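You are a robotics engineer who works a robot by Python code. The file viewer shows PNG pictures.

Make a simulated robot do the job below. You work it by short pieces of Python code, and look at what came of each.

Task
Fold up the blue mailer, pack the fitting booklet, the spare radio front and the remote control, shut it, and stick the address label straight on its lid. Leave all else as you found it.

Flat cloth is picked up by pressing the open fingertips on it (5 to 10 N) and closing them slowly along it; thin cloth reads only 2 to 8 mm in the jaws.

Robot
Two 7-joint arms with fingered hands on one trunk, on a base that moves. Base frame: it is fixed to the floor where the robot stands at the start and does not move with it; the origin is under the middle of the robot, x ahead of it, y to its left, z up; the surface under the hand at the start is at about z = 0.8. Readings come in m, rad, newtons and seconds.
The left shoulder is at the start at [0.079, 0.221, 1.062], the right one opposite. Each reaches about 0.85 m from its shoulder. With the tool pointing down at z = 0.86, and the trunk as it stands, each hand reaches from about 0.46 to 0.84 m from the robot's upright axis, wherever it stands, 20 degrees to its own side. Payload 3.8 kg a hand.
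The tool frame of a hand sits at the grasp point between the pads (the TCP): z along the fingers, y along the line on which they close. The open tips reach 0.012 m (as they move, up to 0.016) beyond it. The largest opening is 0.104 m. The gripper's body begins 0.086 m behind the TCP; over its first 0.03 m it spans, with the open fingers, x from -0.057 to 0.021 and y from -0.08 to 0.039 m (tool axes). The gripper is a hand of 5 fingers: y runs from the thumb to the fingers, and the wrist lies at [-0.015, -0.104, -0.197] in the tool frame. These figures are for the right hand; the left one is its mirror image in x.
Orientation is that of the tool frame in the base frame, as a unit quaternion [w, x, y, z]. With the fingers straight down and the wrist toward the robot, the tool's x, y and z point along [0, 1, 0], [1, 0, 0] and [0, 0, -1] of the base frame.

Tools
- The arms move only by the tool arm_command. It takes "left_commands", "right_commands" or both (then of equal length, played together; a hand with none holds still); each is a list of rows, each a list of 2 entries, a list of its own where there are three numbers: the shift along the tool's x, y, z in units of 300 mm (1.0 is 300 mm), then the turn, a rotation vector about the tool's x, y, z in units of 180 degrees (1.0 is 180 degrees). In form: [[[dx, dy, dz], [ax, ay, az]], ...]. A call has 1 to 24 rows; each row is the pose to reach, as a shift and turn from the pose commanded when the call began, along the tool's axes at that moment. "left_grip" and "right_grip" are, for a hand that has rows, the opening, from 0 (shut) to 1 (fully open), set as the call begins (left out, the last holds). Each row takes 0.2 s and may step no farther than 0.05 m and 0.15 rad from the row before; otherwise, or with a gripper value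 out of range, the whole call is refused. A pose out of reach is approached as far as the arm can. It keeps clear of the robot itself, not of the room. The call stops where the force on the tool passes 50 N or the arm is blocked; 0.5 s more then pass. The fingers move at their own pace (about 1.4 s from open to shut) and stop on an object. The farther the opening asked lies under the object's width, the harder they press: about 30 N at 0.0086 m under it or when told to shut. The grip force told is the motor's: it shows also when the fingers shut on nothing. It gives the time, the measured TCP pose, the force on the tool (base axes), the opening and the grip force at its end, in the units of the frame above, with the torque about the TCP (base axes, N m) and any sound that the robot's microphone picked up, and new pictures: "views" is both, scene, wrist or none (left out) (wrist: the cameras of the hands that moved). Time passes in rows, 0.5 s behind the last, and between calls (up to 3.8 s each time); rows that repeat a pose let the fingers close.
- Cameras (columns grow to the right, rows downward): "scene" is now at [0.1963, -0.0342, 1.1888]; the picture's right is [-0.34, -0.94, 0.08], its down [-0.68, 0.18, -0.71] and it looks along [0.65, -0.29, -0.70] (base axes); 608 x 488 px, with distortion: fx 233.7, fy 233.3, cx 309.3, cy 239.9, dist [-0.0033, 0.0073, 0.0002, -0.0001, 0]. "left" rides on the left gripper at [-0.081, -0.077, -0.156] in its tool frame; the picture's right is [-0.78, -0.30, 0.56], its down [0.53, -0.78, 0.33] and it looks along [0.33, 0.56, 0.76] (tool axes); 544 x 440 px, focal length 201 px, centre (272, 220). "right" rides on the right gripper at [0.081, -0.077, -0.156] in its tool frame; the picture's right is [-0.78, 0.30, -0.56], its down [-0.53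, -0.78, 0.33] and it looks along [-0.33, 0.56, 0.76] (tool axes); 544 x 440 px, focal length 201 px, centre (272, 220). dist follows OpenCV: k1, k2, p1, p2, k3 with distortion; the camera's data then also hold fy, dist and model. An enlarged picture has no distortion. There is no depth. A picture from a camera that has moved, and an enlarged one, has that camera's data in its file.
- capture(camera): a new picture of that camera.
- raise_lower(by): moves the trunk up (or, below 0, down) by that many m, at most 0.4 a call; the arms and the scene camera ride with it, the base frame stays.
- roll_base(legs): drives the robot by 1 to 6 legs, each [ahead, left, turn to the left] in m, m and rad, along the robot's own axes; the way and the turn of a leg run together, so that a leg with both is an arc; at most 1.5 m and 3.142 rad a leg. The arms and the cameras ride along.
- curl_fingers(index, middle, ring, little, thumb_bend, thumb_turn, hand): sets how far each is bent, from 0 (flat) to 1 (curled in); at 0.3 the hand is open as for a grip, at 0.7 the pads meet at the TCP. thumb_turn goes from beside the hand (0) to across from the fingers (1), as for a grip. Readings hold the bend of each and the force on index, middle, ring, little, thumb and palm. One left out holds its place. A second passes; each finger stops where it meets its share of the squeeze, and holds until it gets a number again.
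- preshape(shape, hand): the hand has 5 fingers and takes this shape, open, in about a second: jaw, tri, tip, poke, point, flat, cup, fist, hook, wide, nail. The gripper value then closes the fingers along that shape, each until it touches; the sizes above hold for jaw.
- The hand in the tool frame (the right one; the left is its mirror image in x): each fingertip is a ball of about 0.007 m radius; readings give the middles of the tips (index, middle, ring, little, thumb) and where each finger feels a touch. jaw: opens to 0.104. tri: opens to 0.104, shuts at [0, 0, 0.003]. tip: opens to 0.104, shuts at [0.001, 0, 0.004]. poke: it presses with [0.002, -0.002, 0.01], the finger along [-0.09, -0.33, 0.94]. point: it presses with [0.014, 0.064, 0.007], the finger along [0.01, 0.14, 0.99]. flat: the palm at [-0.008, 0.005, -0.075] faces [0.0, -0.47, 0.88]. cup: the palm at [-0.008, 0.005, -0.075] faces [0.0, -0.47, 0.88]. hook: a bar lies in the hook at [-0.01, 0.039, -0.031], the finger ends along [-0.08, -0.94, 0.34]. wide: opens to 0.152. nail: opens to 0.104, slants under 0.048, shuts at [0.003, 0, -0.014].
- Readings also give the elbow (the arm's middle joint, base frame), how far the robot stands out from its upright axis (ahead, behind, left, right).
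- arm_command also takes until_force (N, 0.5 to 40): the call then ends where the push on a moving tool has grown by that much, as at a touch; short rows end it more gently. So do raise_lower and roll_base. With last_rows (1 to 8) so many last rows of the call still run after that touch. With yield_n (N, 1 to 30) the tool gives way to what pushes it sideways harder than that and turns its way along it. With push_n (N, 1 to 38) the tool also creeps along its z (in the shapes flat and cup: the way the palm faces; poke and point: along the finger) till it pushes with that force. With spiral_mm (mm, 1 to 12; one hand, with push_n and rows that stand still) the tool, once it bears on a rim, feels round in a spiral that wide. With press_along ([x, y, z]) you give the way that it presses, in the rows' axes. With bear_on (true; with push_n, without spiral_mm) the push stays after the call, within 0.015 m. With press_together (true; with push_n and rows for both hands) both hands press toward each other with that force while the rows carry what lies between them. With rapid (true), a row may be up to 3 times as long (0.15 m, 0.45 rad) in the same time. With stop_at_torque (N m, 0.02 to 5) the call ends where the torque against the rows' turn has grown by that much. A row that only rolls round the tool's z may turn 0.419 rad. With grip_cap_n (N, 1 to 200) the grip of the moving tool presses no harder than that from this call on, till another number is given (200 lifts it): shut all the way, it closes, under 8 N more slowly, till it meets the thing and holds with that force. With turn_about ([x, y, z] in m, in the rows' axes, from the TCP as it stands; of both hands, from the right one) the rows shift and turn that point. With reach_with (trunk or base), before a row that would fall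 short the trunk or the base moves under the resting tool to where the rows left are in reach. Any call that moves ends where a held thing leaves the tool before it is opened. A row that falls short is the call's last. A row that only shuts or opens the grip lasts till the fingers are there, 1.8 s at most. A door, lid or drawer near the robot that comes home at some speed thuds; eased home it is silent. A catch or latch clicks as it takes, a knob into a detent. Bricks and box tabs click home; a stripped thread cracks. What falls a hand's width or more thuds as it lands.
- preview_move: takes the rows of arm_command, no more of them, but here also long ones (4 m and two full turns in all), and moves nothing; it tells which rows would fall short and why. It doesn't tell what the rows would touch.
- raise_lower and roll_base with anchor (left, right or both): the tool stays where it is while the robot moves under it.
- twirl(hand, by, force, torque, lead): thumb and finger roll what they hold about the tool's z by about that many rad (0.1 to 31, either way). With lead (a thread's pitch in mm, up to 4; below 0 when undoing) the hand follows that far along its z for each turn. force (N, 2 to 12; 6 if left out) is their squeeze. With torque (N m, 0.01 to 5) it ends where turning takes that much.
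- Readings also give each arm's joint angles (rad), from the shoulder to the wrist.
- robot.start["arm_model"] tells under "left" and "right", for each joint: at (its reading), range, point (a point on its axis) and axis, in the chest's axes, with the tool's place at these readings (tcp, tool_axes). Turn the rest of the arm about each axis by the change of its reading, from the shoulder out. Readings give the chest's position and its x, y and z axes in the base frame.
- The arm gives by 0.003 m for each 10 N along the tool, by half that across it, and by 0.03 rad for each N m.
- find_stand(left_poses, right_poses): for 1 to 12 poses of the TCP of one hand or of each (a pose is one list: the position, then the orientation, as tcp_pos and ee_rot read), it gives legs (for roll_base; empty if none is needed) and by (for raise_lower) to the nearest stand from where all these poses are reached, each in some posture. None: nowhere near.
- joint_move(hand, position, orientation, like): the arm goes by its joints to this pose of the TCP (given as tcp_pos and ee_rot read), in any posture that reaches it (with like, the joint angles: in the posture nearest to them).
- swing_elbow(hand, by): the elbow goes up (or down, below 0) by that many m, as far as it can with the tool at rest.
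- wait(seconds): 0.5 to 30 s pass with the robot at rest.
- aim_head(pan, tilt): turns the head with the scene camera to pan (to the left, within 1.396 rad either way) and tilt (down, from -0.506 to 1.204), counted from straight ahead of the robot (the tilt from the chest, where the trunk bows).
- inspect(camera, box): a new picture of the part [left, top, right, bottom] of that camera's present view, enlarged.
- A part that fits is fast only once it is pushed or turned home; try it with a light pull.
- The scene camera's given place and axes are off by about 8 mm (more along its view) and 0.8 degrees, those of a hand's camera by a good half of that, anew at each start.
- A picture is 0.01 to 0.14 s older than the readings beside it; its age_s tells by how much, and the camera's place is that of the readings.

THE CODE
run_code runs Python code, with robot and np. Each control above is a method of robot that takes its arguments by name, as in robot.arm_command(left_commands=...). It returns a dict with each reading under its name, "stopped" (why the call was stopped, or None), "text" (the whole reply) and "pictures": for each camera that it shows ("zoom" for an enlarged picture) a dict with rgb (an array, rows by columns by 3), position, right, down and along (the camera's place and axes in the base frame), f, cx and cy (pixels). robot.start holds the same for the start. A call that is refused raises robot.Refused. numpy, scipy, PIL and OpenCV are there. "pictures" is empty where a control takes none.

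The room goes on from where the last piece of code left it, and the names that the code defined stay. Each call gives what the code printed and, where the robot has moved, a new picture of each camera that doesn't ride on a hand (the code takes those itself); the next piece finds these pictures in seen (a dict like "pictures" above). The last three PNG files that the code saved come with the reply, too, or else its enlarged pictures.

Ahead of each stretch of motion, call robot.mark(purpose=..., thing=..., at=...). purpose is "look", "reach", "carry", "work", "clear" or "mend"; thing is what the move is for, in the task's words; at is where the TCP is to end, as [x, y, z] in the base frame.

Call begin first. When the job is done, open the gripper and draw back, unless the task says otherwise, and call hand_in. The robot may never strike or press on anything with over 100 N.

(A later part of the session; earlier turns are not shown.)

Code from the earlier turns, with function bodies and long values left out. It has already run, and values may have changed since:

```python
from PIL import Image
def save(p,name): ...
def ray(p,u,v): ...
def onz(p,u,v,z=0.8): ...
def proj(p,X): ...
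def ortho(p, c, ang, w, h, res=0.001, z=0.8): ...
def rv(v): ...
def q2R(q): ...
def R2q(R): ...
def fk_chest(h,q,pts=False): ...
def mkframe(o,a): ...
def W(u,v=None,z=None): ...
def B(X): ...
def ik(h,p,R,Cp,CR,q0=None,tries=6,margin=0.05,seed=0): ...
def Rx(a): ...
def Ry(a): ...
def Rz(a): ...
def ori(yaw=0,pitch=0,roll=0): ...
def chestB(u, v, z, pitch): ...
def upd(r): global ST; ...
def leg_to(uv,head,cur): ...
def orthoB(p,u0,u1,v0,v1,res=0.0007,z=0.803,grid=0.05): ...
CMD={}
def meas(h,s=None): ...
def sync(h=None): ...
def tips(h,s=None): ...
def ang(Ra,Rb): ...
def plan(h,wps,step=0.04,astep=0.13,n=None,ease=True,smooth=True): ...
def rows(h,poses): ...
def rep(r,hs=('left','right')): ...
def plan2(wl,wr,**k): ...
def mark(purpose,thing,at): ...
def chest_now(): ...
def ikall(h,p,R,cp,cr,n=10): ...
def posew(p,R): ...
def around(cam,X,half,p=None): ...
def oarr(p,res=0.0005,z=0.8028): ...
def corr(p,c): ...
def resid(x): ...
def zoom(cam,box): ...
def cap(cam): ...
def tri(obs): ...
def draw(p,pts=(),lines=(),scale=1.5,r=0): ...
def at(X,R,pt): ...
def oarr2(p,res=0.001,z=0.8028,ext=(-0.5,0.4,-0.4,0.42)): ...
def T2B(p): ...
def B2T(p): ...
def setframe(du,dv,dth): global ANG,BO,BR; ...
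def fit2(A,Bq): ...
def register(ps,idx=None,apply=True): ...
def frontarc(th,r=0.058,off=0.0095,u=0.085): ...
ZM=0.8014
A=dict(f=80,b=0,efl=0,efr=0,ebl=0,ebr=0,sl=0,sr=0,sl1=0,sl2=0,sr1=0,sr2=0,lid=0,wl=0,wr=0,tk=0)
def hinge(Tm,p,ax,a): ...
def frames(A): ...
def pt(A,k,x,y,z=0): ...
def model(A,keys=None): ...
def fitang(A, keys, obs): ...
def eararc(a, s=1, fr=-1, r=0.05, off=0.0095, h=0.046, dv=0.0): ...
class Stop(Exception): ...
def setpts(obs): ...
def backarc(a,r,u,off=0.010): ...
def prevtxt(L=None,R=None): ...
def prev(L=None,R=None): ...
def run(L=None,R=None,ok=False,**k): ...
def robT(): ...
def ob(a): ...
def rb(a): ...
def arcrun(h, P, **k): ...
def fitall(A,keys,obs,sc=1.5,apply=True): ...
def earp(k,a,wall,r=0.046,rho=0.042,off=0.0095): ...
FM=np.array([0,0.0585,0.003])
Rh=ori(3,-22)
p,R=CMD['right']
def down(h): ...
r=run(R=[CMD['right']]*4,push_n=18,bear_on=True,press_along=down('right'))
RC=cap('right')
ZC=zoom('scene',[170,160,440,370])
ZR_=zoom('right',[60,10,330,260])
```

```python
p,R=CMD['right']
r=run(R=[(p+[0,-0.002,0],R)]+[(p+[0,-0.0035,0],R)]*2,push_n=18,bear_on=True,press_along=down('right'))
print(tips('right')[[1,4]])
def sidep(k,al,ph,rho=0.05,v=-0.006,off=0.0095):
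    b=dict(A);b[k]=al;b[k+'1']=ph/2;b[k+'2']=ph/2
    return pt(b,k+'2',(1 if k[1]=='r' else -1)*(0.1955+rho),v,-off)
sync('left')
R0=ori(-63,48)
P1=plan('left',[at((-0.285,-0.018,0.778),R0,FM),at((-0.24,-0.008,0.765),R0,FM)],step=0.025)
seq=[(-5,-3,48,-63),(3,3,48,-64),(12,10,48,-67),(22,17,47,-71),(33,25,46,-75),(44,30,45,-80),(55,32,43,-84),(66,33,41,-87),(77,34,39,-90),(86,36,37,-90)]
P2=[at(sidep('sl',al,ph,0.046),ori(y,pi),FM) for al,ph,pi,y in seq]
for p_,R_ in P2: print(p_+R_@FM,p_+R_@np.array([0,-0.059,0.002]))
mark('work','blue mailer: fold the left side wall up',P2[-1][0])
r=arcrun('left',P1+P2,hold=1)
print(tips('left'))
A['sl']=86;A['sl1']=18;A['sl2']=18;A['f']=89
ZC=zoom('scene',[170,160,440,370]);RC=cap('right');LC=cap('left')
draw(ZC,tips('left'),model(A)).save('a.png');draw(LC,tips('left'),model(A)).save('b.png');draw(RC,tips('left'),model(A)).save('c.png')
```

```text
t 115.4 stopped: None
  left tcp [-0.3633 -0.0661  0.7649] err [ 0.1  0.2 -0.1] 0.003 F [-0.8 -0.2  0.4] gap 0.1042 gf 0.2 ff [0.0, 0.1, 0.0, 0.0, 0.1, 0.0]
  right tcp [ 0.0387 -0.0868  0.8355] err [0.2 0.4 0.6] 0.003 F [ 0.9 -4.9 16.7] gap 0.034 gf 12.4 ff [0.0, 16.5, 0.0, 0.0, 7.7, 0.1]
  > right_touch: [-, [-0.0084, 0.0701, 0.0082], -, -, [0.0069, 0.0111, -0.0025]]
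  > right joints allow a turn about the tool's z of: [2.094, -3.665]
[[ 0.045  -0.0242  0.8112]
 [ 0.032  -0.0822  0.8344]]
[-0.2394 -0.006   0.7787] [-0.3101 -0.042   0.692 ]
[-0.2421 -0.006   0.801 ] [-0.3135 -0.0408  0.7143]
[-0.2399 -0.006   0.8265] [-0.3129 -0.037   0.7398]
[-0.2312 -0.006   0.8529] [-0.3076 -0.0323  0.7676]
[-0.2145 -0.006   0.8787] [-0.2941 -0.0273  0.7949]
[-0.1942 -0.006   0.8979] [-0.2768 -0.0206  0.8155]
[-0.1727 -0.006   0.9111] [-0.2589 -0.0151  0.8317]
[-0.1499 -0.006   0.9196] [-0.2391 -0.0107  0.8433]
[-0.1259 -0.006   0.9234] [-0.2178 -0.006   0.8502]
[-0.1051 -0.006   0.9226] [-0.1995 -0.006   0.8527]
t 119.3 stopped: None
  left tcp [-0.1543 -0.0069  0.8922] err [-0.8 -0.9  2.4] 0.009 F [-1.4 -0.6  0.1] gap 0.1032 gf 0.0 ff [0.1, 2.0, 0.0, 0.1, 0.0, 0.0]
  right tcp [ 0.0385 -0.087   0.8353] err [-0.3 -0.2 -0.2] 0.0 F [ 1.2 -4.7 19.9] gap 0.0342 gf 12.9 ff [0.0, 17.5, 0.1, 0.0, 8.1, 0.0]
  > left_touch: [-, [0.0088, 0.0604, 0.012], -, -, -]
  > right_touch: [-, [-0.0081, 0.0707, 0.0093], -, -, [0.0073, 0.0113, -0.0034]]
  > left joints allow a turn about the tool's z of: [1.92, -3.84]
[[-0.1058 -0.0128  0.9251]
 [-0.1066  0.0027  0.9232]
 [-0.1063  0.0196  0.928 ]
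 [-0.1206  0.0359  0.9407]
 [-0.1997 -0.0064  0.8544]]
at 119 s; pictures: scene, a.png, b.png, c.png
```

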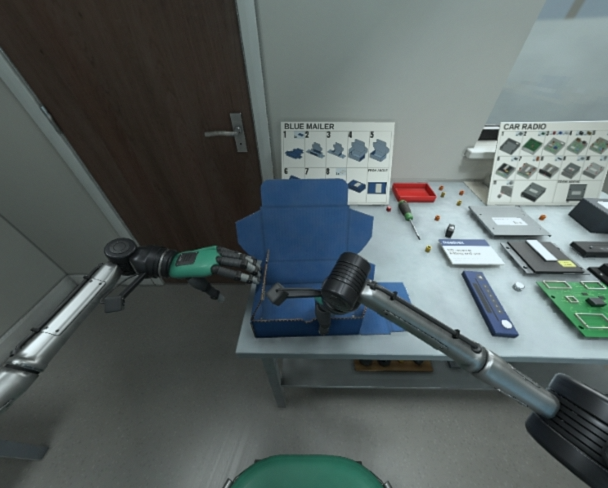

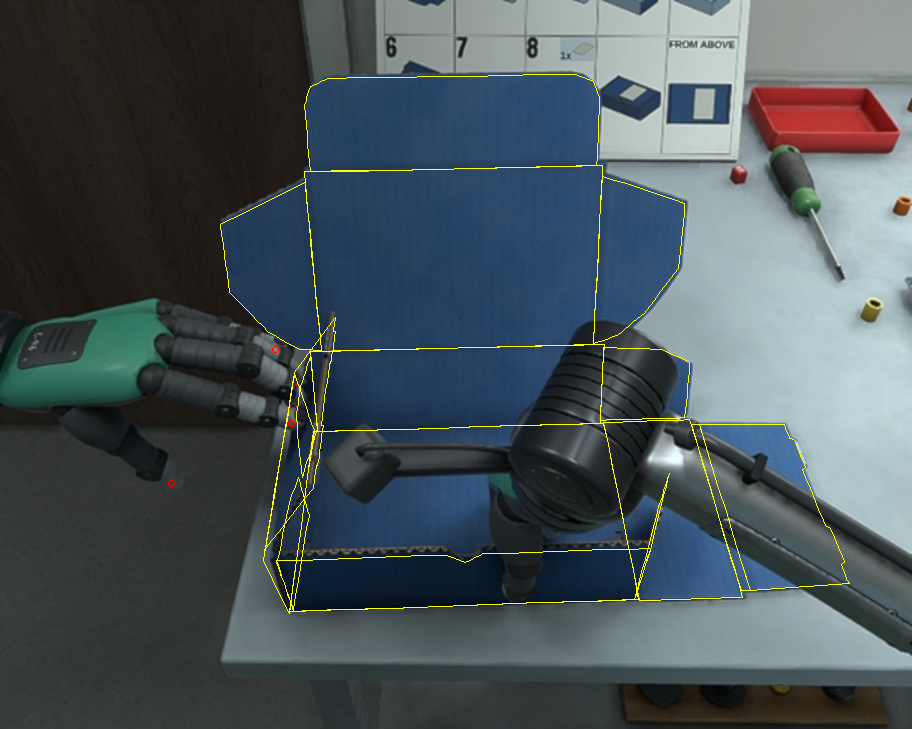

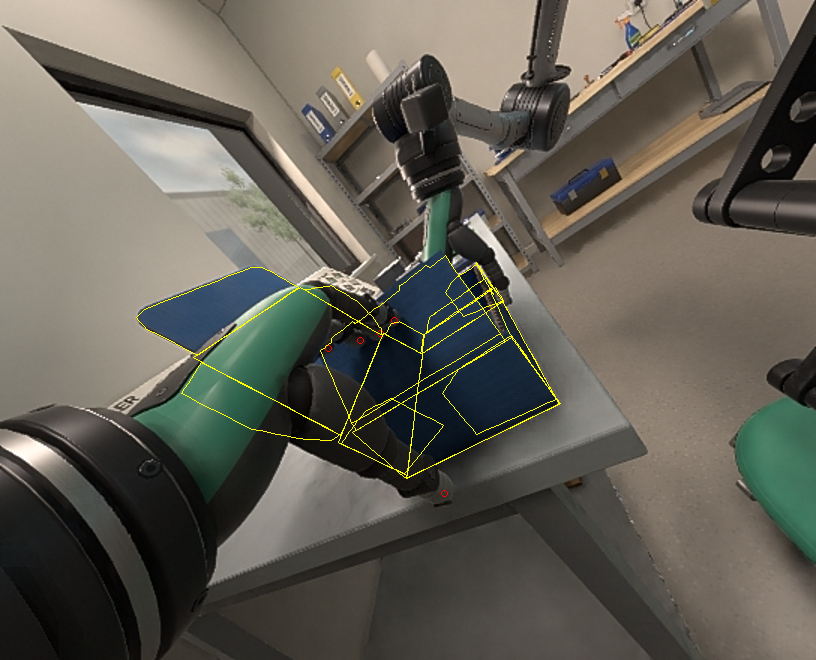

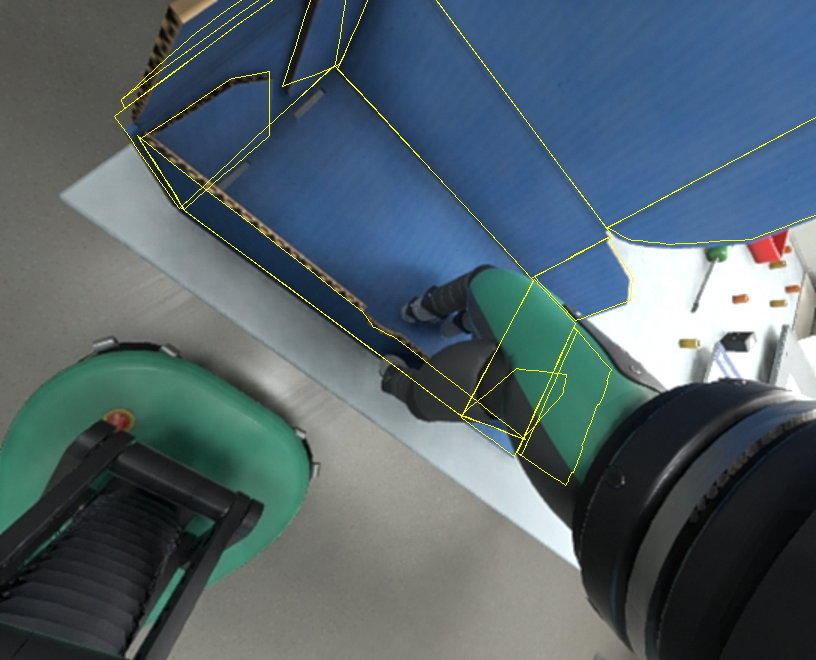

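```python
seq=[(90,42,36),(90,55,35),(90,68,34),(90,80,32),(90,90,30)]
P2=[at(sidep('sl',al,ph,0.047),ori(-90,pi),FM) for al,ph,pi in seq]
for p_,R_ in P2: print(p_+R_@FM,p_+R_@np.array([0,-0.059,0.002]))
mark('work','blue mailer: roll the left side wall over',P2[-1][0])
r=arcrun('left',P2,hold=1)
print(tips('left'))
A['sl']=90;A['sl1']=43;A['sl2']=43;A['f']=90
ZC=zoom('scene',[200,220,360,360]);RC=zoom('right',[40,0,300,210]);LC=cap('left')
draw(ZC,tips('left')).save('a.png');draw(LC,tips('left'),model(A)).save('b.png');draw(RC,tips('left'),model(A,['ebl','b','sl','sl2'])).save('c.png')
```

```text
[-0.0913 -0.006   0.9198] [-0.1869 -0.006   0.8515]
[-0.0819 -0.006   0.9129] [-0.1788 -0.006   0.8463]
[-0.0743 -0.006   0.9042] [-0.1723 -0.006   0.8393]
[-0.0692 -0.006   0.8949] [-0.1694 -0.006   0.8335]
[-0.0664 -0.006   0.8865] [-0.1687 -0.006   0.8286]
t 121.0 stopped: None
  left tcp [-0.1197 -0.007   0.8664] err [-1.2 -1.   6.6] 0.024 F [-4.5 -0.1  6.2] gap 0.1014 gf 0.0 ff [0.7, 6.2, 0.0, 0.0, 0.0, 0.1]
  right tcp [ 0.0384 -0.0871  0.8353] err [-0.3 -0.3 -0.2] 0.0 F [ 2.1 -4.8 17.7] gap 0.0349 gf 12.4 ff [0.0, 17.4, 0.0, 0.0, 7.8, 0.0]
  > left_touch: [[-0.0063, 0.0563, 0.0082], [0.0094, 0.063, 0.0112], -, -, -]
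  > right_touch: [-, [-0.0085, 0.0701, 0.0091], -, -, [0.0067, 0.0106, -0.0027]]
  > left joints allow a turn about the tool's z of: [2.094, -2.793]
[[-0.0679 -0.0129  0.8939]
 [-0.0658  0.004   0.8951]
 [-0.0683  0.0195  0.897 ]
 [-0.0811  0.0357  0.9113]
 [-0.1688 -0.0063  0.8336]]
at 121 s; pictures: scene, a.png, b.png, c.png
```

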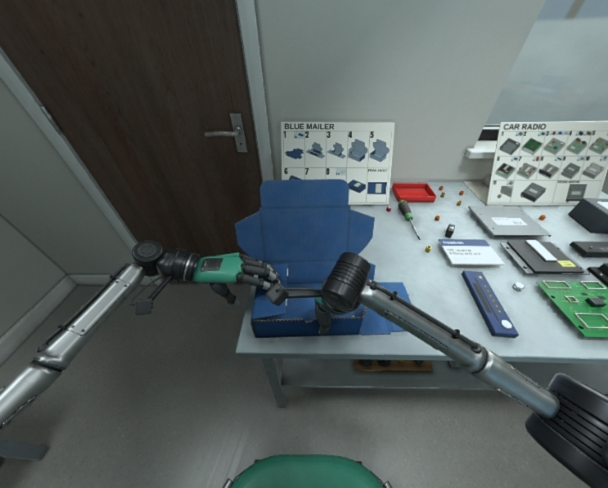

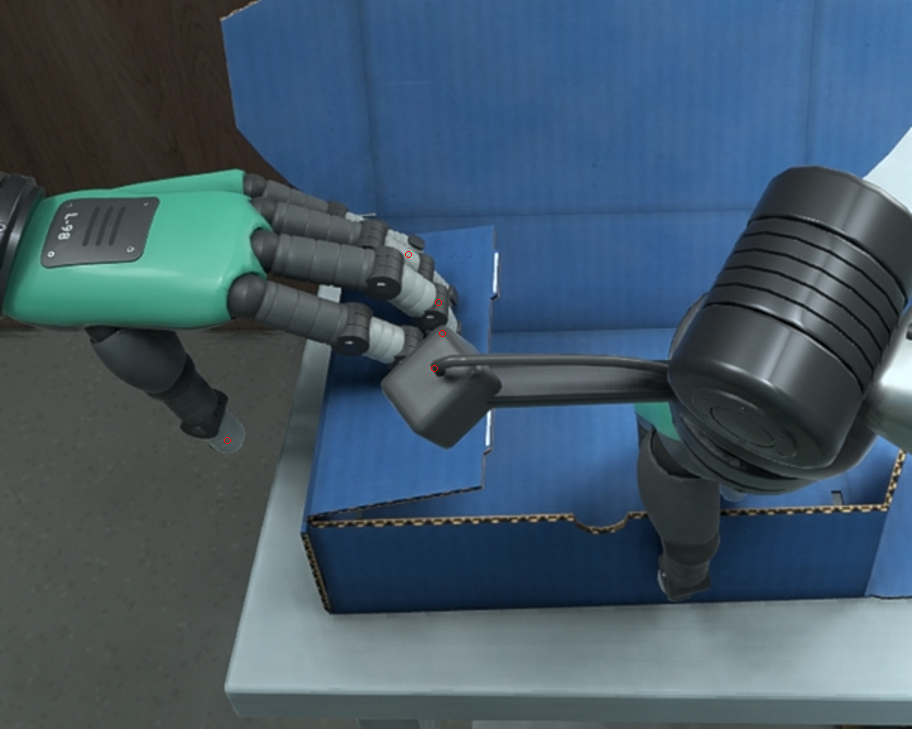

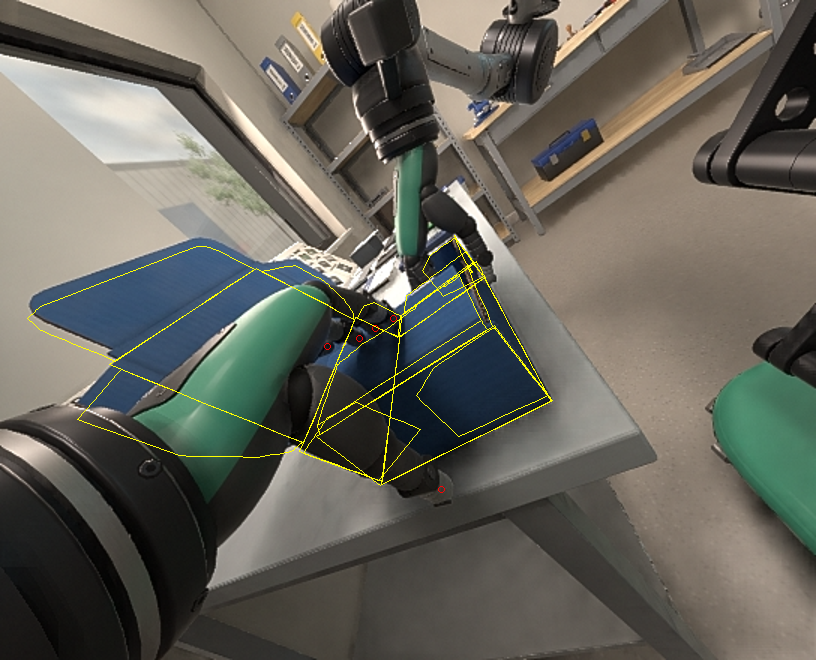

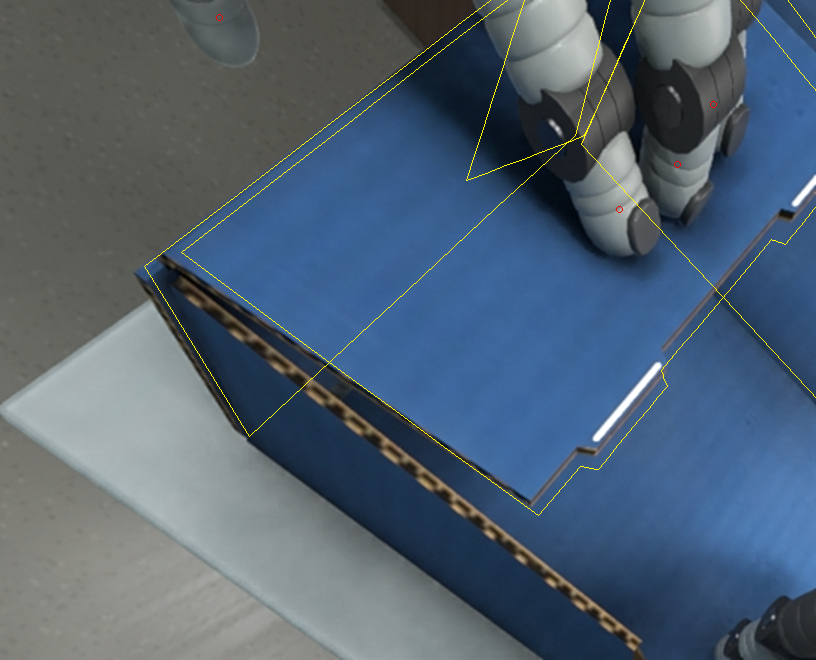

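```python
ZC=zoom('scene',[170,160,440,370]);RC=cap('right')
fitang(A,['b','lid'],[(LC,x/1.5,y/1.5,k,X,Y) for x,y,k,X,Y in [(112,352,'lid',-106.5,288.5),(262,262,'lid',106.5,288.5)]]+[(RC,607/1.5,226/1.5,'lid',106.5,146)])
draw(ZC,tips('left'),model(A)).save('a.png');draw(zoom('scene',[235,245,305,305])).save('b.png');draw(RC,tips('left'),model(A,['ebl','b','lid','ebr','wr'])).save('c.png')
```

```text
{'b': np.float64(64.3), 'lid': np.float64(12.5)} res mm [ 1.   0.5 -3.5 -2.1  0.  -1.2]
at 121 s; pictures: a.png, b.png, c.png
```

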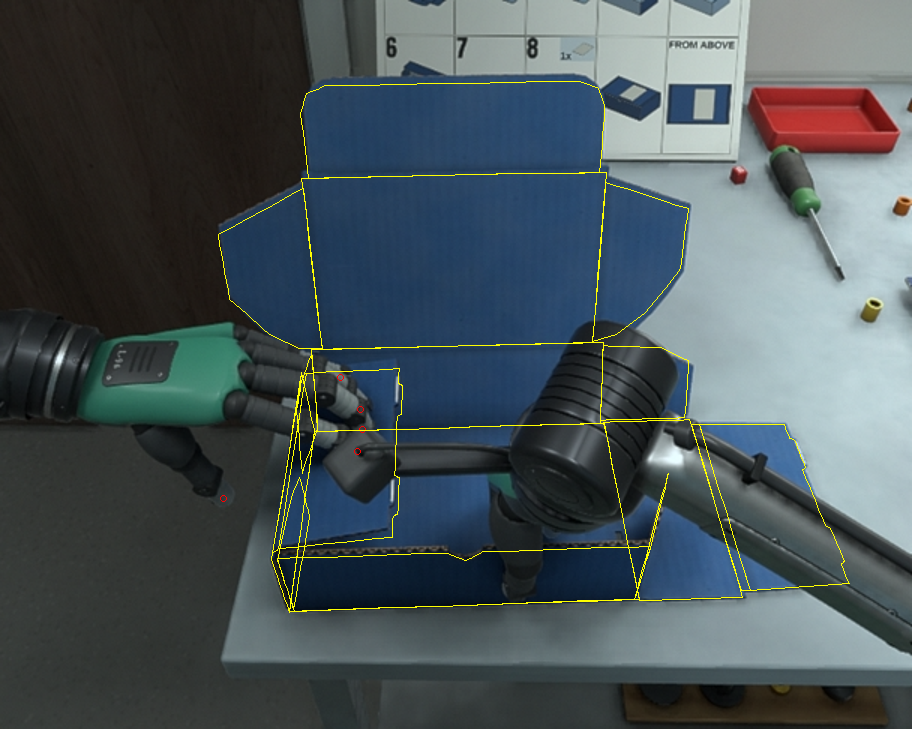

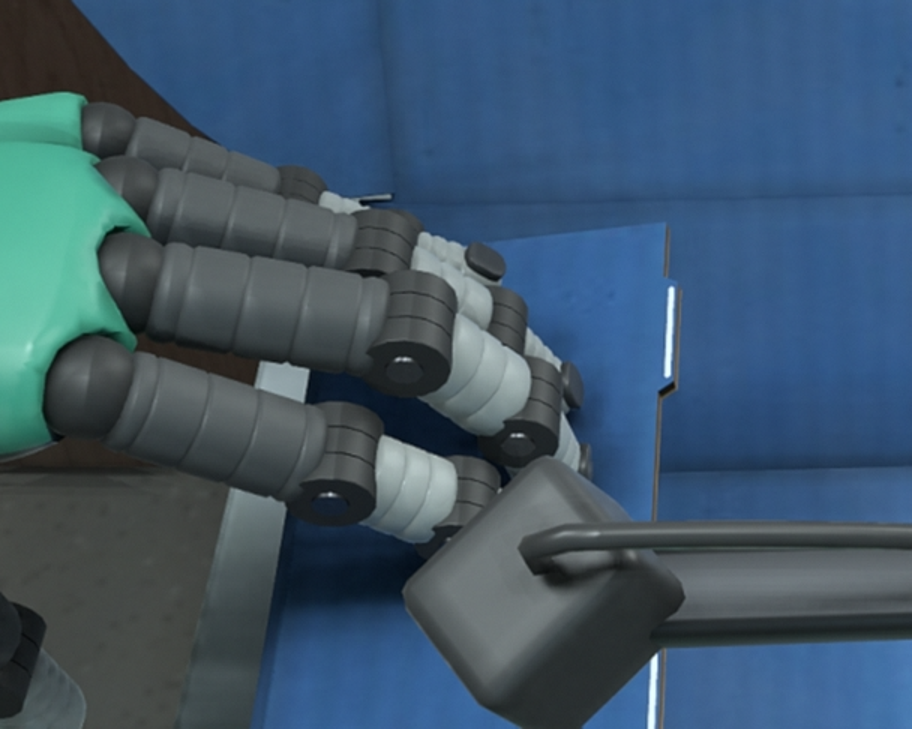

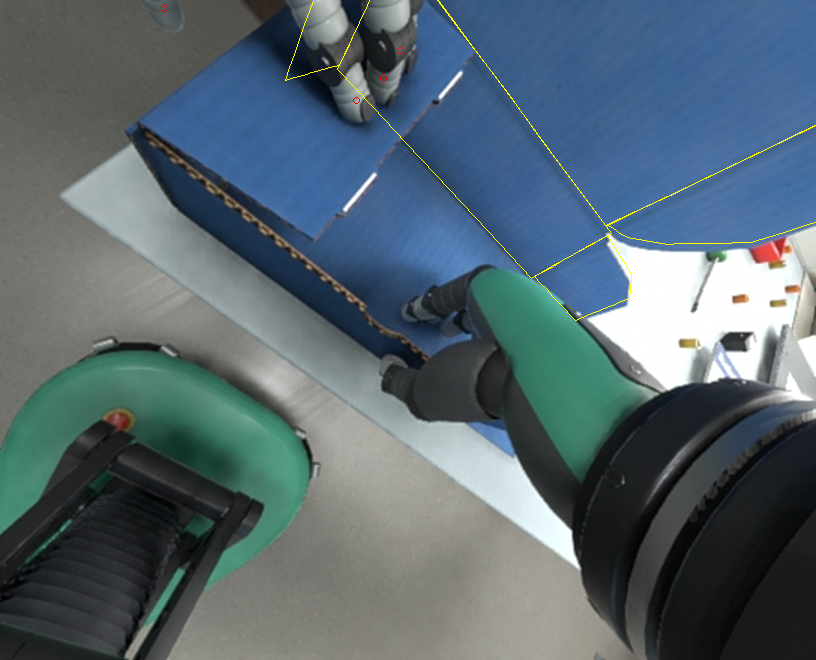

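```python
A['b']=67.4;A['lid']=3
LCMD=CMD['left']
sync('right');p,R=CMD['right']
mark('reach','blue mailer: right back ear',(0.23,0.09,0.83))
r=run(R=[(p+[0,0,0.006],R),(p+[0,0,0.012],R),(p+[0,0,0.014],R),(p+[0,0,0.03],R),(p+[0,0,0.06],R),(p+[0,0,0.085],R)],rg=1.0,ok=True)
sync('right');print(tips('right')[[1,4]])
FR=np.array([0.0005,0.0579,0.0017])
Rp=plan('right',[at((0.10,-0.01,0.905),ori(35,-5),FR),at((0.205,0.04,0.885),ori(75,13),FR)])
r=run(R=Rp)
r=upd(robot.preshape(shape='tip',hand='right'));print(r['right_fingertips'])
ZC=zoom('scene',[170,160,440,370]);RC=cap('right')
register([ZC,RC],idx=[2,3,5,6],apply=False)
draw(ZC,tips('right'),model(A)).save('a.png');draw(RC,tips('right'),model(A)).save('c.png')
```

```text
t 123.3 stopped: None
  left tcp [-0.1162 -0.0049  0.8653] err [2.4 1.1 5.5] 0.023 F [ 1.9 -1.4  7.2] gap 0.1004 gf 0.0 ff [5.9, 1.5, 0.1, 0.0, 0.0, 0.1]
  right tcp [ 0.0405 -0.083   0.9151] err [ 2.1  4.2 -5.2] 0.046 F [-0.2  0.6  0.2] gap 0.1016 gf 0.1 ff [0.0, 0.1, 0.0, 0.0, 0.0, 0.0]
  > left_touch: [[-0.0065, 0.0518, 0.007], [0.0097, 0.0569, 0.0115], -, -, -]
  > right joints allow a turn about the tool's z of: [2.269, -3.84]
[[ 0.047  -0.0281  0.8884]
 [ 0.0446 -0.1371  0.9354]]
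t 126.4 stopped: None
  left tcp [-0.1172 -0.006   0.8652] err [ 1.4 -0.   5.4] 0.019 F [ 1.5 -1.   6.3] gap 0.1004 gf 0.0 ff [6.5, 0.0, 0.0, 0.0, 0.0, 0.0]
  right tcp [0.2599 0.025  0.8694] err [-0.1 -0.8 -4.2] 0.011 F [ 0.4 -0.9 -0.4] gap 0.1016 gf 0.1 ff [0.1, 0.0, 0.0, 0.1, 0.1, 0.0]
  > left_touch: [[-0.0055, 0.0524, 0.0078], -, -, -, -]
  > right joints allow a turn about the tool's z of: [3.665, -2.094]
[[0.0009, 0.0586, 0.0016], [-0.0087, -0.003, -0.0422], [-0.0263, -0.0074, -0.052], [-0.0374, -0.0089, -0.056], [-0.0002, -0.0579, 0.002]]
used [2, 3, 5, 6, 6] of 7 t [0.0001 0.0022] th -0.5164795564074312 res 0.0017259243068707244
at 128 s; pictures: scene, a.png, c.png
```

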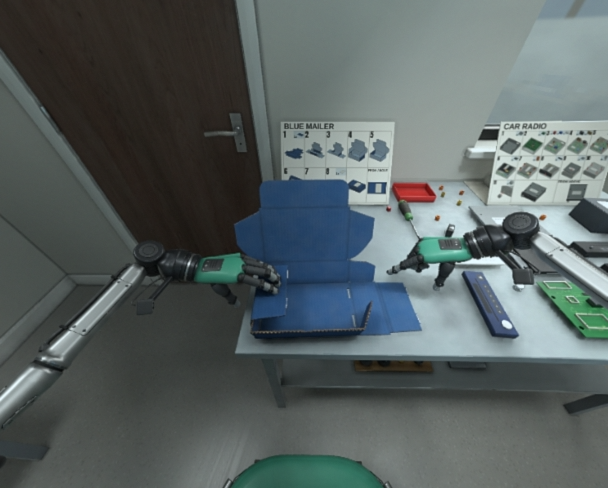

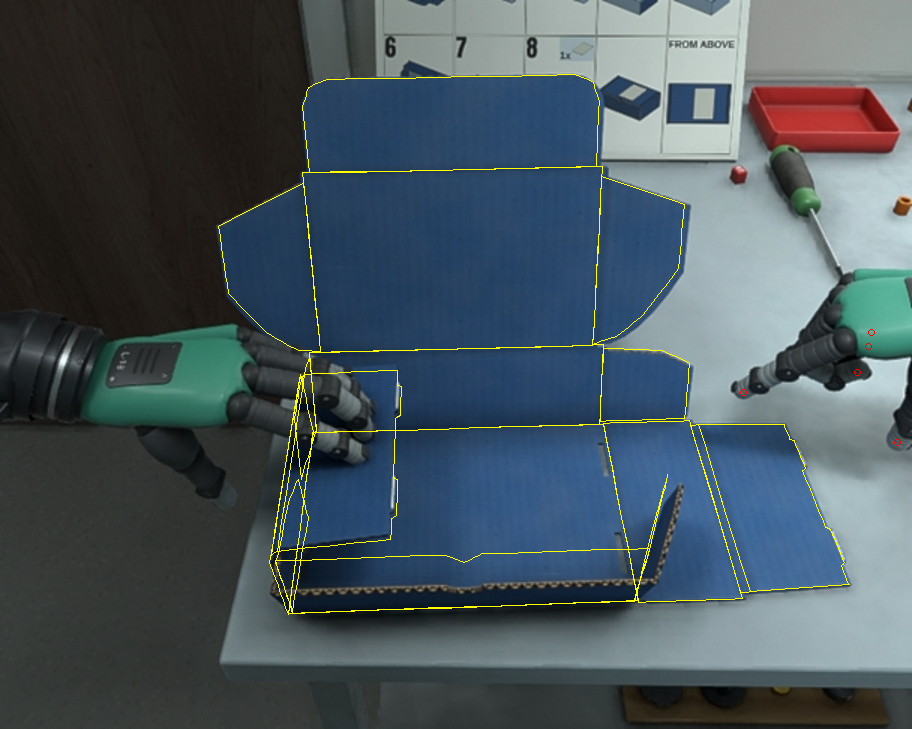

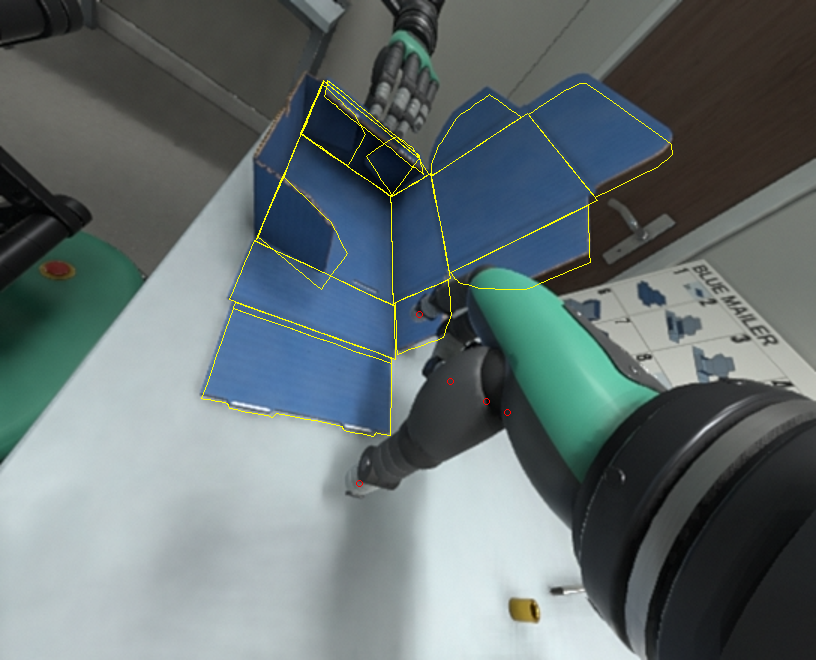

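```python
A['f']=74
ZR_=zoom('right',[190,35,310,140]);a=draw(ZR_,scale=2);a=np.array(a).astype(float);Image.fromarray(np.clip((a/255)**0.6*255,0,255).astype(np.uint8)).save('a.png')
draw(ZR_,lines=model(A),scale=2).save('b.png')
```

```text
at 130 s; pictures: a.png, b.png
```

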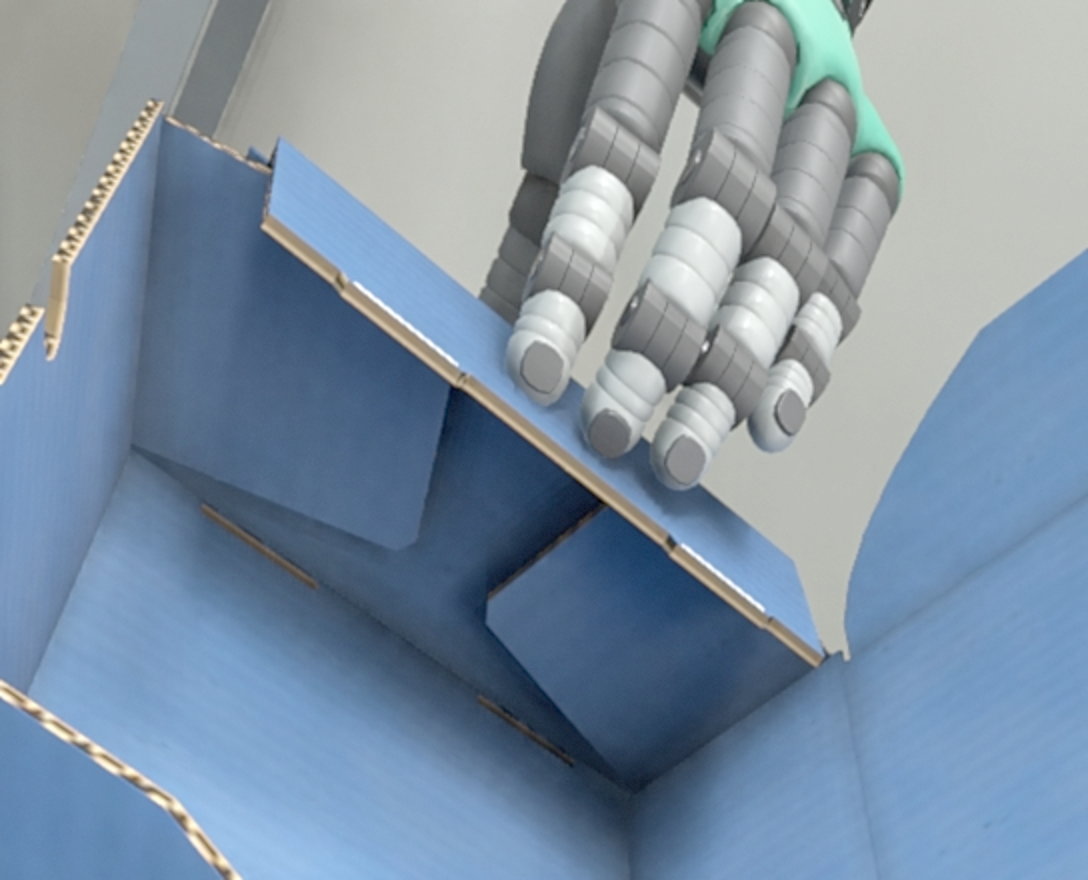

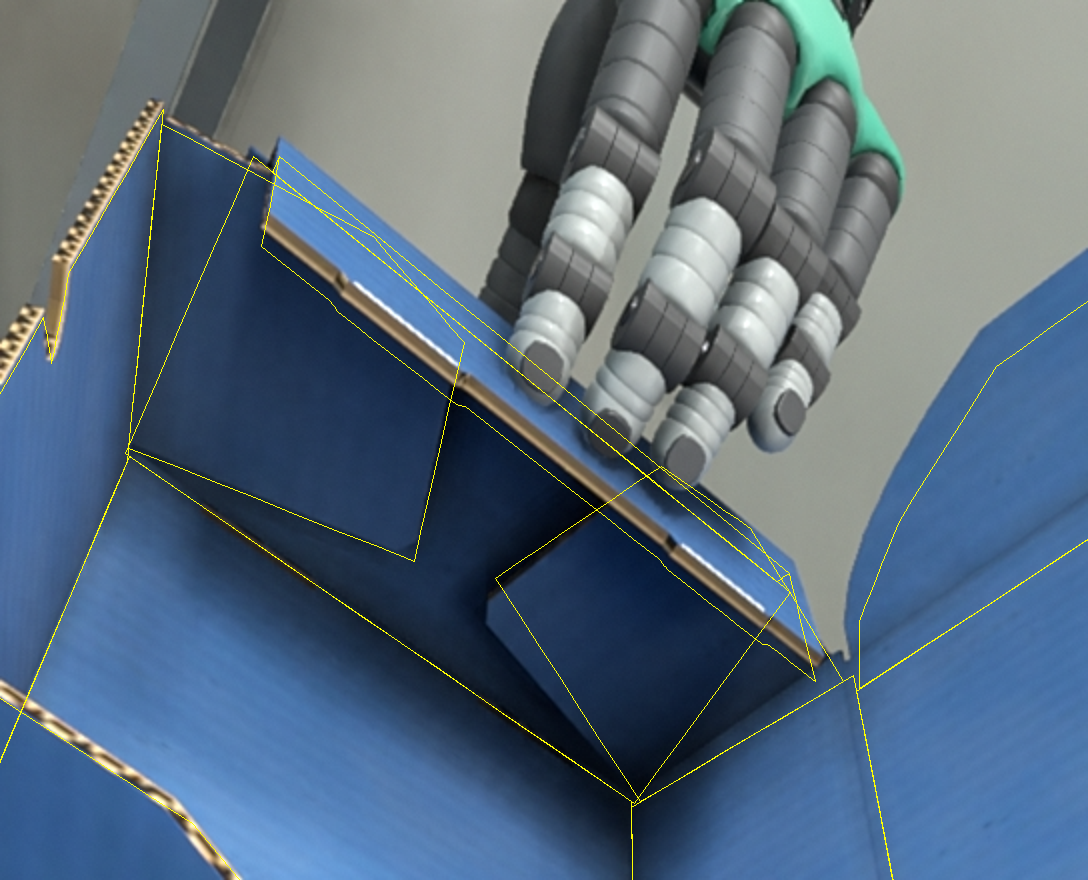

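```python
A['ebl']=103;A['sl1']=10;A['sl2']=72
sync('right')
Rr=ori(78,14)
P1=plan('right',[at((0.208,0.09,0.86),Rr,FR),at((0.198,0.108,0.845),Rr,FR),at(earp('ebr',-10,67,r=0.056,rho=0.04),Rr,FR)],step=0.03)
P2=[at(earp('ebr',a,68,r=0.055,rho=0.038),ori(np.interp(a,[0,105],[78,85]),14),FR) for a in (4,18,34,50,66,82,96,106)]
for p_,R_ in P2: print(p_+R_@FR,p_+R_@np.array([0,-0.058,0.002]))
mark('work','blue mailer: fold the right back ear in',P2[-1][0])
r=arcrun('right',P1+P2)
A['ebr']=100
ZC=zoom('scene',[170,160,440,370]);RC=cap('right')
register([ZC,RC],idx=[2,3,5,6],apply=False)
draw(ZC,tips('right'),model(A)).save('a.png');draw(RC,tips('right'),model(A)).save('c.png')
```

```text
[0.1705 0.0935 0.8345] [0.2807 0.0711 0.8062]
[0.1702 0.0809 0.8396] [0.2807 0.0603 0.8113]
[0.1659 0.067  0.8452] [0.2768 0.0485 0.8169]
[0.1576 0.0548 0.8501] [0.2688 0.0384 0.8218]
[0.146  0.0452 0.854 ] [0.2575 0.0309 0.8257]
[0.1321 0.039  0.8565] [0.2438 0.0267 0.8282]
[0.1187 0.0366 0.8575] [0.2306 0.0261 0.8292]
[0.109  0.0368 0.8574] [0.221  0.0275 0.8291]
t 132.8 stopped: None
  left tcp [-0.1185 -0.0069  0.8643] err [ 0.1 -0.9  4.5] 0.02 F [ 0.2 -1.8  6.1] gap 0.1008 gf 0.0 ff [6.8, 0.0, 0.0, 0.0, 0.0, 0.0]
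  right tcp [0.1643 0.0327 0.8453] err [-1.1  0.3  0.2] 0.006 F [0.9 0.1 0. ] gap 0.0969 gf 0.1 ff [0.9, 0.0, 0.1, 0.0, 0.0, 0.1]
  > left_touch: [[-0.0055, 0.051, 0.009], -, -, -, -]
  > right_touch: [[-0.0047, 0.064, 0.0064], -, -, -, -]
  > right joints allow a turn about the tool's z of: [2.793, -1.92]
used [3, 5, 6, 2, 6] of 5 t [-0.0023 -0.0027] th -2.418780747614255 res 0.001427357876965647
at 133 s; pictures: scene, a.png, c.png
```

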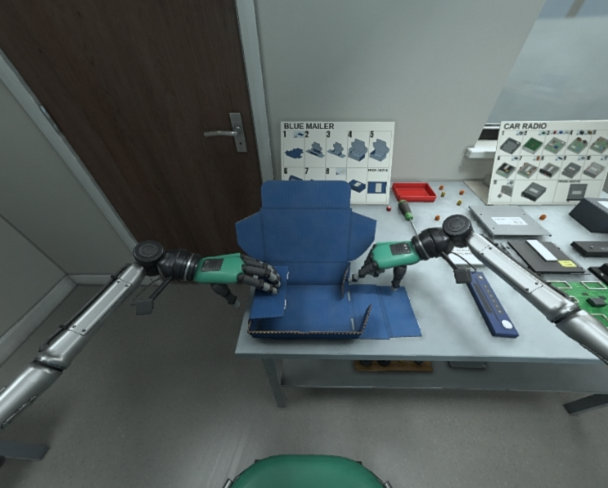

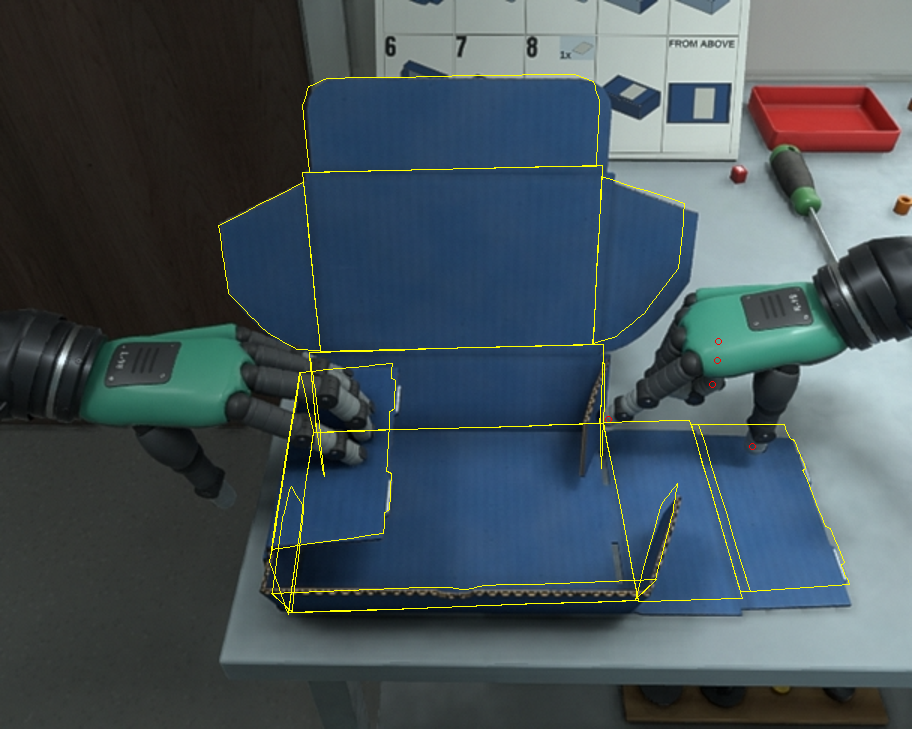

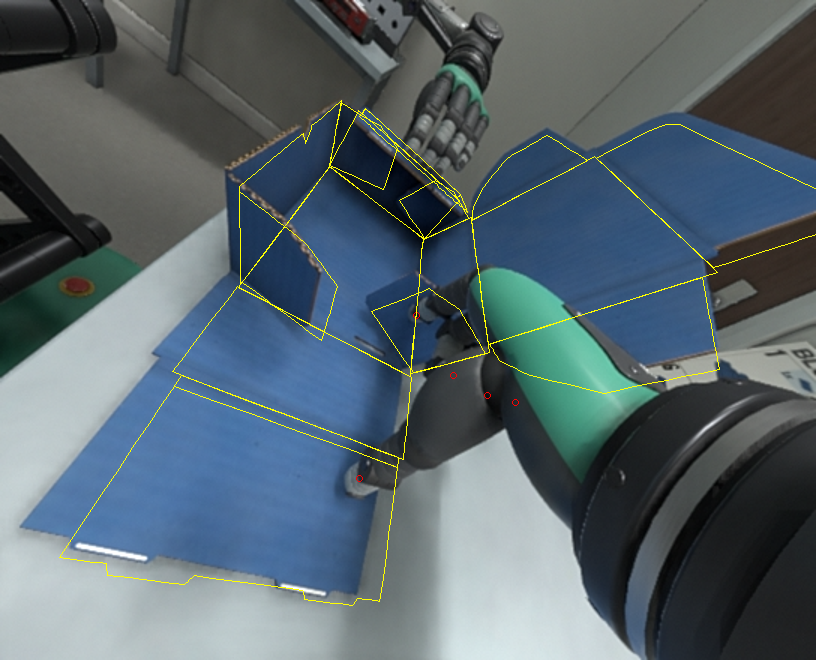

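```python
register([ZC,RC],idx=[2,3,5,6]);sync('right')
Rg=ori(90,0)
pg=np.array([0.122,0.04,0.8645])
mark('reach','blue mailer: pinch the right back ear',pg)
r=run(R=plan('right',[at((0.14,0.04,0.863),ori(88,12),FR),at((0.137,0.04,0.893),ori(90,5),FR),((0.15,0.04,0.902),Rg)],step=0.025),quiet=True)
r=run(R=plan('right',[((0.124,0.04,0.897),Rg),(pg,Rg)],n=5),rg=0.42)
print(tips('right'))
A['ebr']=78
ZC=zoom('scene',[170,160,440,370]);RC=zoom('right',[150,120,400,330])
draw(ZC,tips('right'),model(A)).save('a.png');draw(RC,tips('right'),model(A)).save('c.png')
```

```text
used [3, 5, 6, 2, 6] of 5 t [-0.0023 -0.0027] th -2.418780747614255 res 0.001427357876965647
box in table frame [-0.1361 -0.0784] 0.1753044079838309
t 136.9 stopped: None
  left tcp [-0.1157 -0.0087  0.8645] err [ 0.3 -0.5  4.7] 0.019 F [ 0.6 -1.2  5.5] gap 0.1007 gf 0.0 ff [6.2, 0.0, 0.0, 0.1, 0.0, 0.0]
  right tcp [0.1225 0.0393 0.8637] err [ 0.5 -0.7 -0.8] 0.006 F [-0.7  0.5  0.6] gap 0.0439 gf 0.1 ff [0.1, 0.0, 0.0, 0.1, 0.0, 0.1]
  > left_touch: [[-0.0053, 0.0513, 0.0088], -, -, -, -]
  > right joints allow a turn about the tool's z of: [2.443, -2.269]
[[0.0935 0.0397 0.8601]
 [0.1272 0.048  0.9105]
 [0.1303 0.064  0.9184]
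 [0.1303 0.0753 0.9267]
 [0.1523 0.0388 0.8606]]
at 137 s; pictures: scene, a.png, c.png
```

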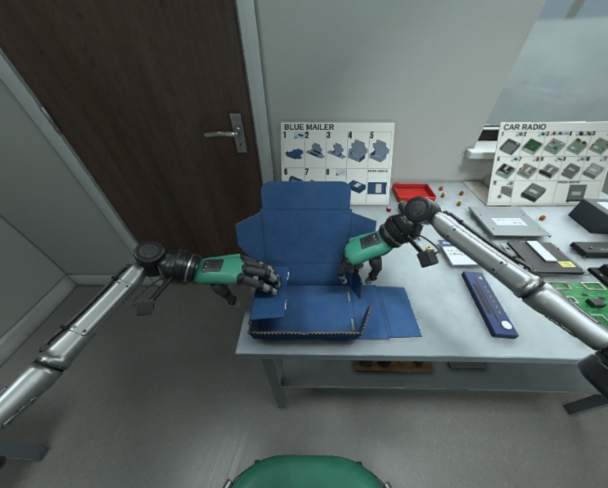

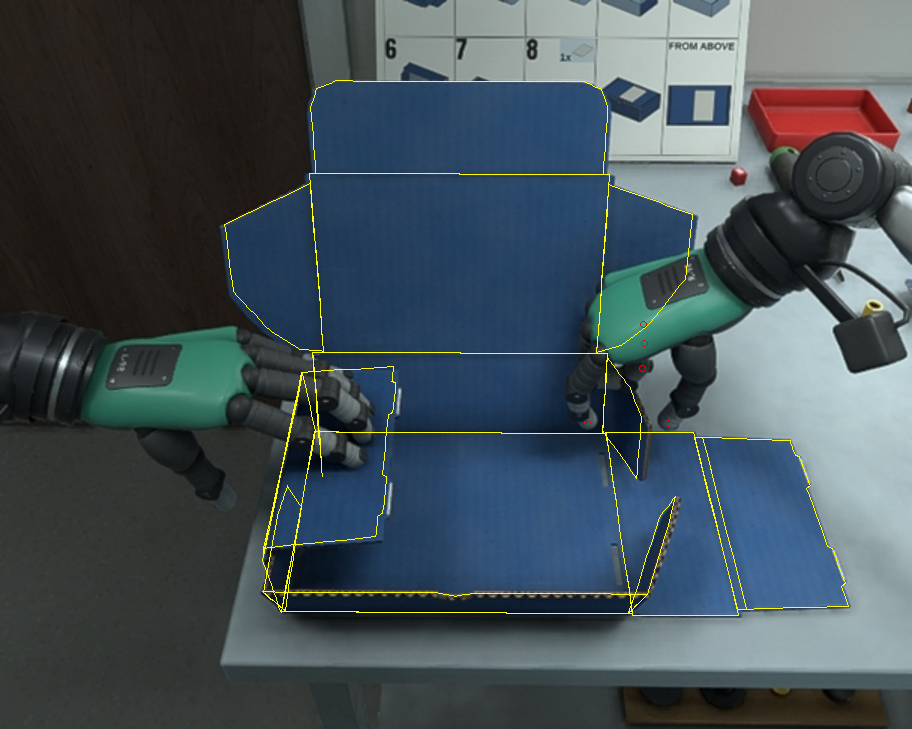

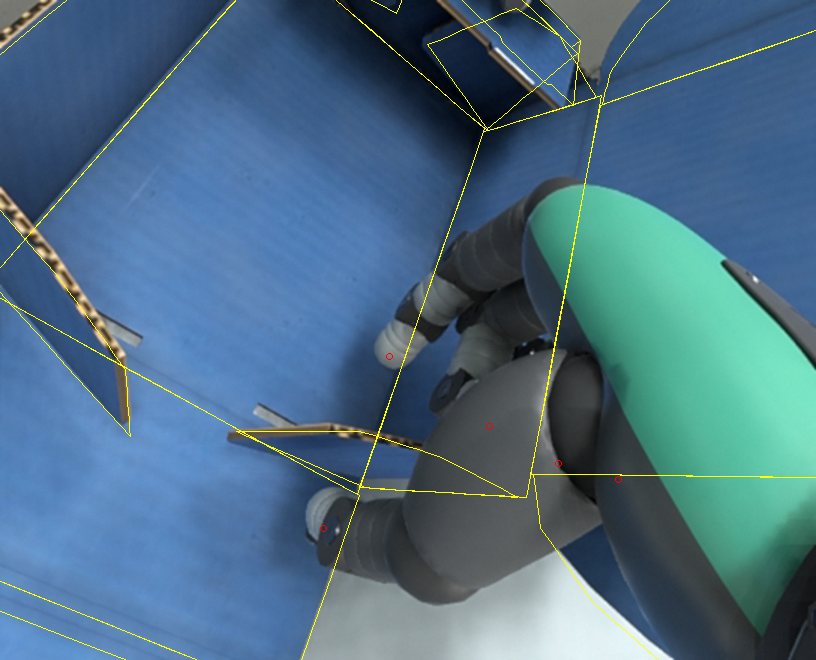

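```python
r=run(R=[(np.array([0.119,0.039,0.8635]),Rg)],rg=0,grip_cap_n=28)
def earpin(w): return np.array([0.118,0.074+0.042*np.cos(np.radians(w))-0.055*np.sin(np.radians(w)),ZM+0.042*np.sin(np.radians(w))+0.055*np.cos(np.radians(w))])
PI=np.array([0,0,0.003])
P=[at(earpin(w)-[0,0,d],Rx((w-67)*0.65)@Rg,PI) for w,d in ((69,0.002),(73,0.003),(78,0.003),(83,0.003),(87,0.003),(89,0.003),(89,0.003))]
mark('work','blue mailer: pull the back wall upright',P[-1][0])
r=run(R=P,push_n=10,bear_on=True,press_along=down('right'))
print(tips('right')[[0,4]])
A['b']=88;A['ebr']=87
ZC=zoom('scene',[170,160,440,370]);RC=cap('right')
draw(ZC,tips('right'),model(A)).save('a.png');draw(RC,tips('right'),model(A)).save('c.png')
```

```text
t 137.6 stopped: None
  left tcp [-0.1155 -0.0088  0.8643] err [ 0.5 -0.7  4.5] 0.019 F [ 1.  -0.8  5.5] gap 0.1003 gf 0.0 ff [5.5, 0.0, 0.1, 0.1, 0.0, 0.0]
  right tcp [0.1184 0.0396 0.8648] err [-0.6  0.6  1.3] 0.006 F [-0.3 -0.5  0.4] gap 0.0352 gf 0.0 ff [0.0, 0.0, 0.0, 0.1, 0.0, 0.0]
  > left_touch: [[-0.006, 0.0503, 0.0084], -, -, -, -]
  > right joints allow a turn about the tool's z of: [2.443, -2.269]
t 139.6 stopped: None
  left tcp [-0.1151 -0.0092  0.8633] err [ 0.9 -1.1  3.5] 0.014 F [ 0.5 -0.2  3.8] gap 0.1003 gf 0.1 ff [3.7, 0.1, 0.1, 0.0, 0.0, 0.1]
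  right tcp [0.1185 0.019  0.8314] err [  0.5  -0.  -12.9] 0.005 F [ 1.2 -2.4  3.7] gap 0.0028 gf 28.4 ff [21.8, 4.2, 0.0, 0.1, 28.0, 0.0]
  > left_touch: [[-0.0047, 0.0464, 0.0095], -, -, -, -]
  > right_touch: [[0.0026, -0.0054, 0.0017], [-0.0107, -0.0045, -0.0341], -, -, [-0.0012, -0.0077, 0.0018]]
  > right joints allow a turn about the tool's z of: [2.967, -2.618]
[[0.1206 0.0161 0.83  ]
 [0.1304 0.0205 0.8287]]
at 140 s; pictures: scene, a.png, c.png
```

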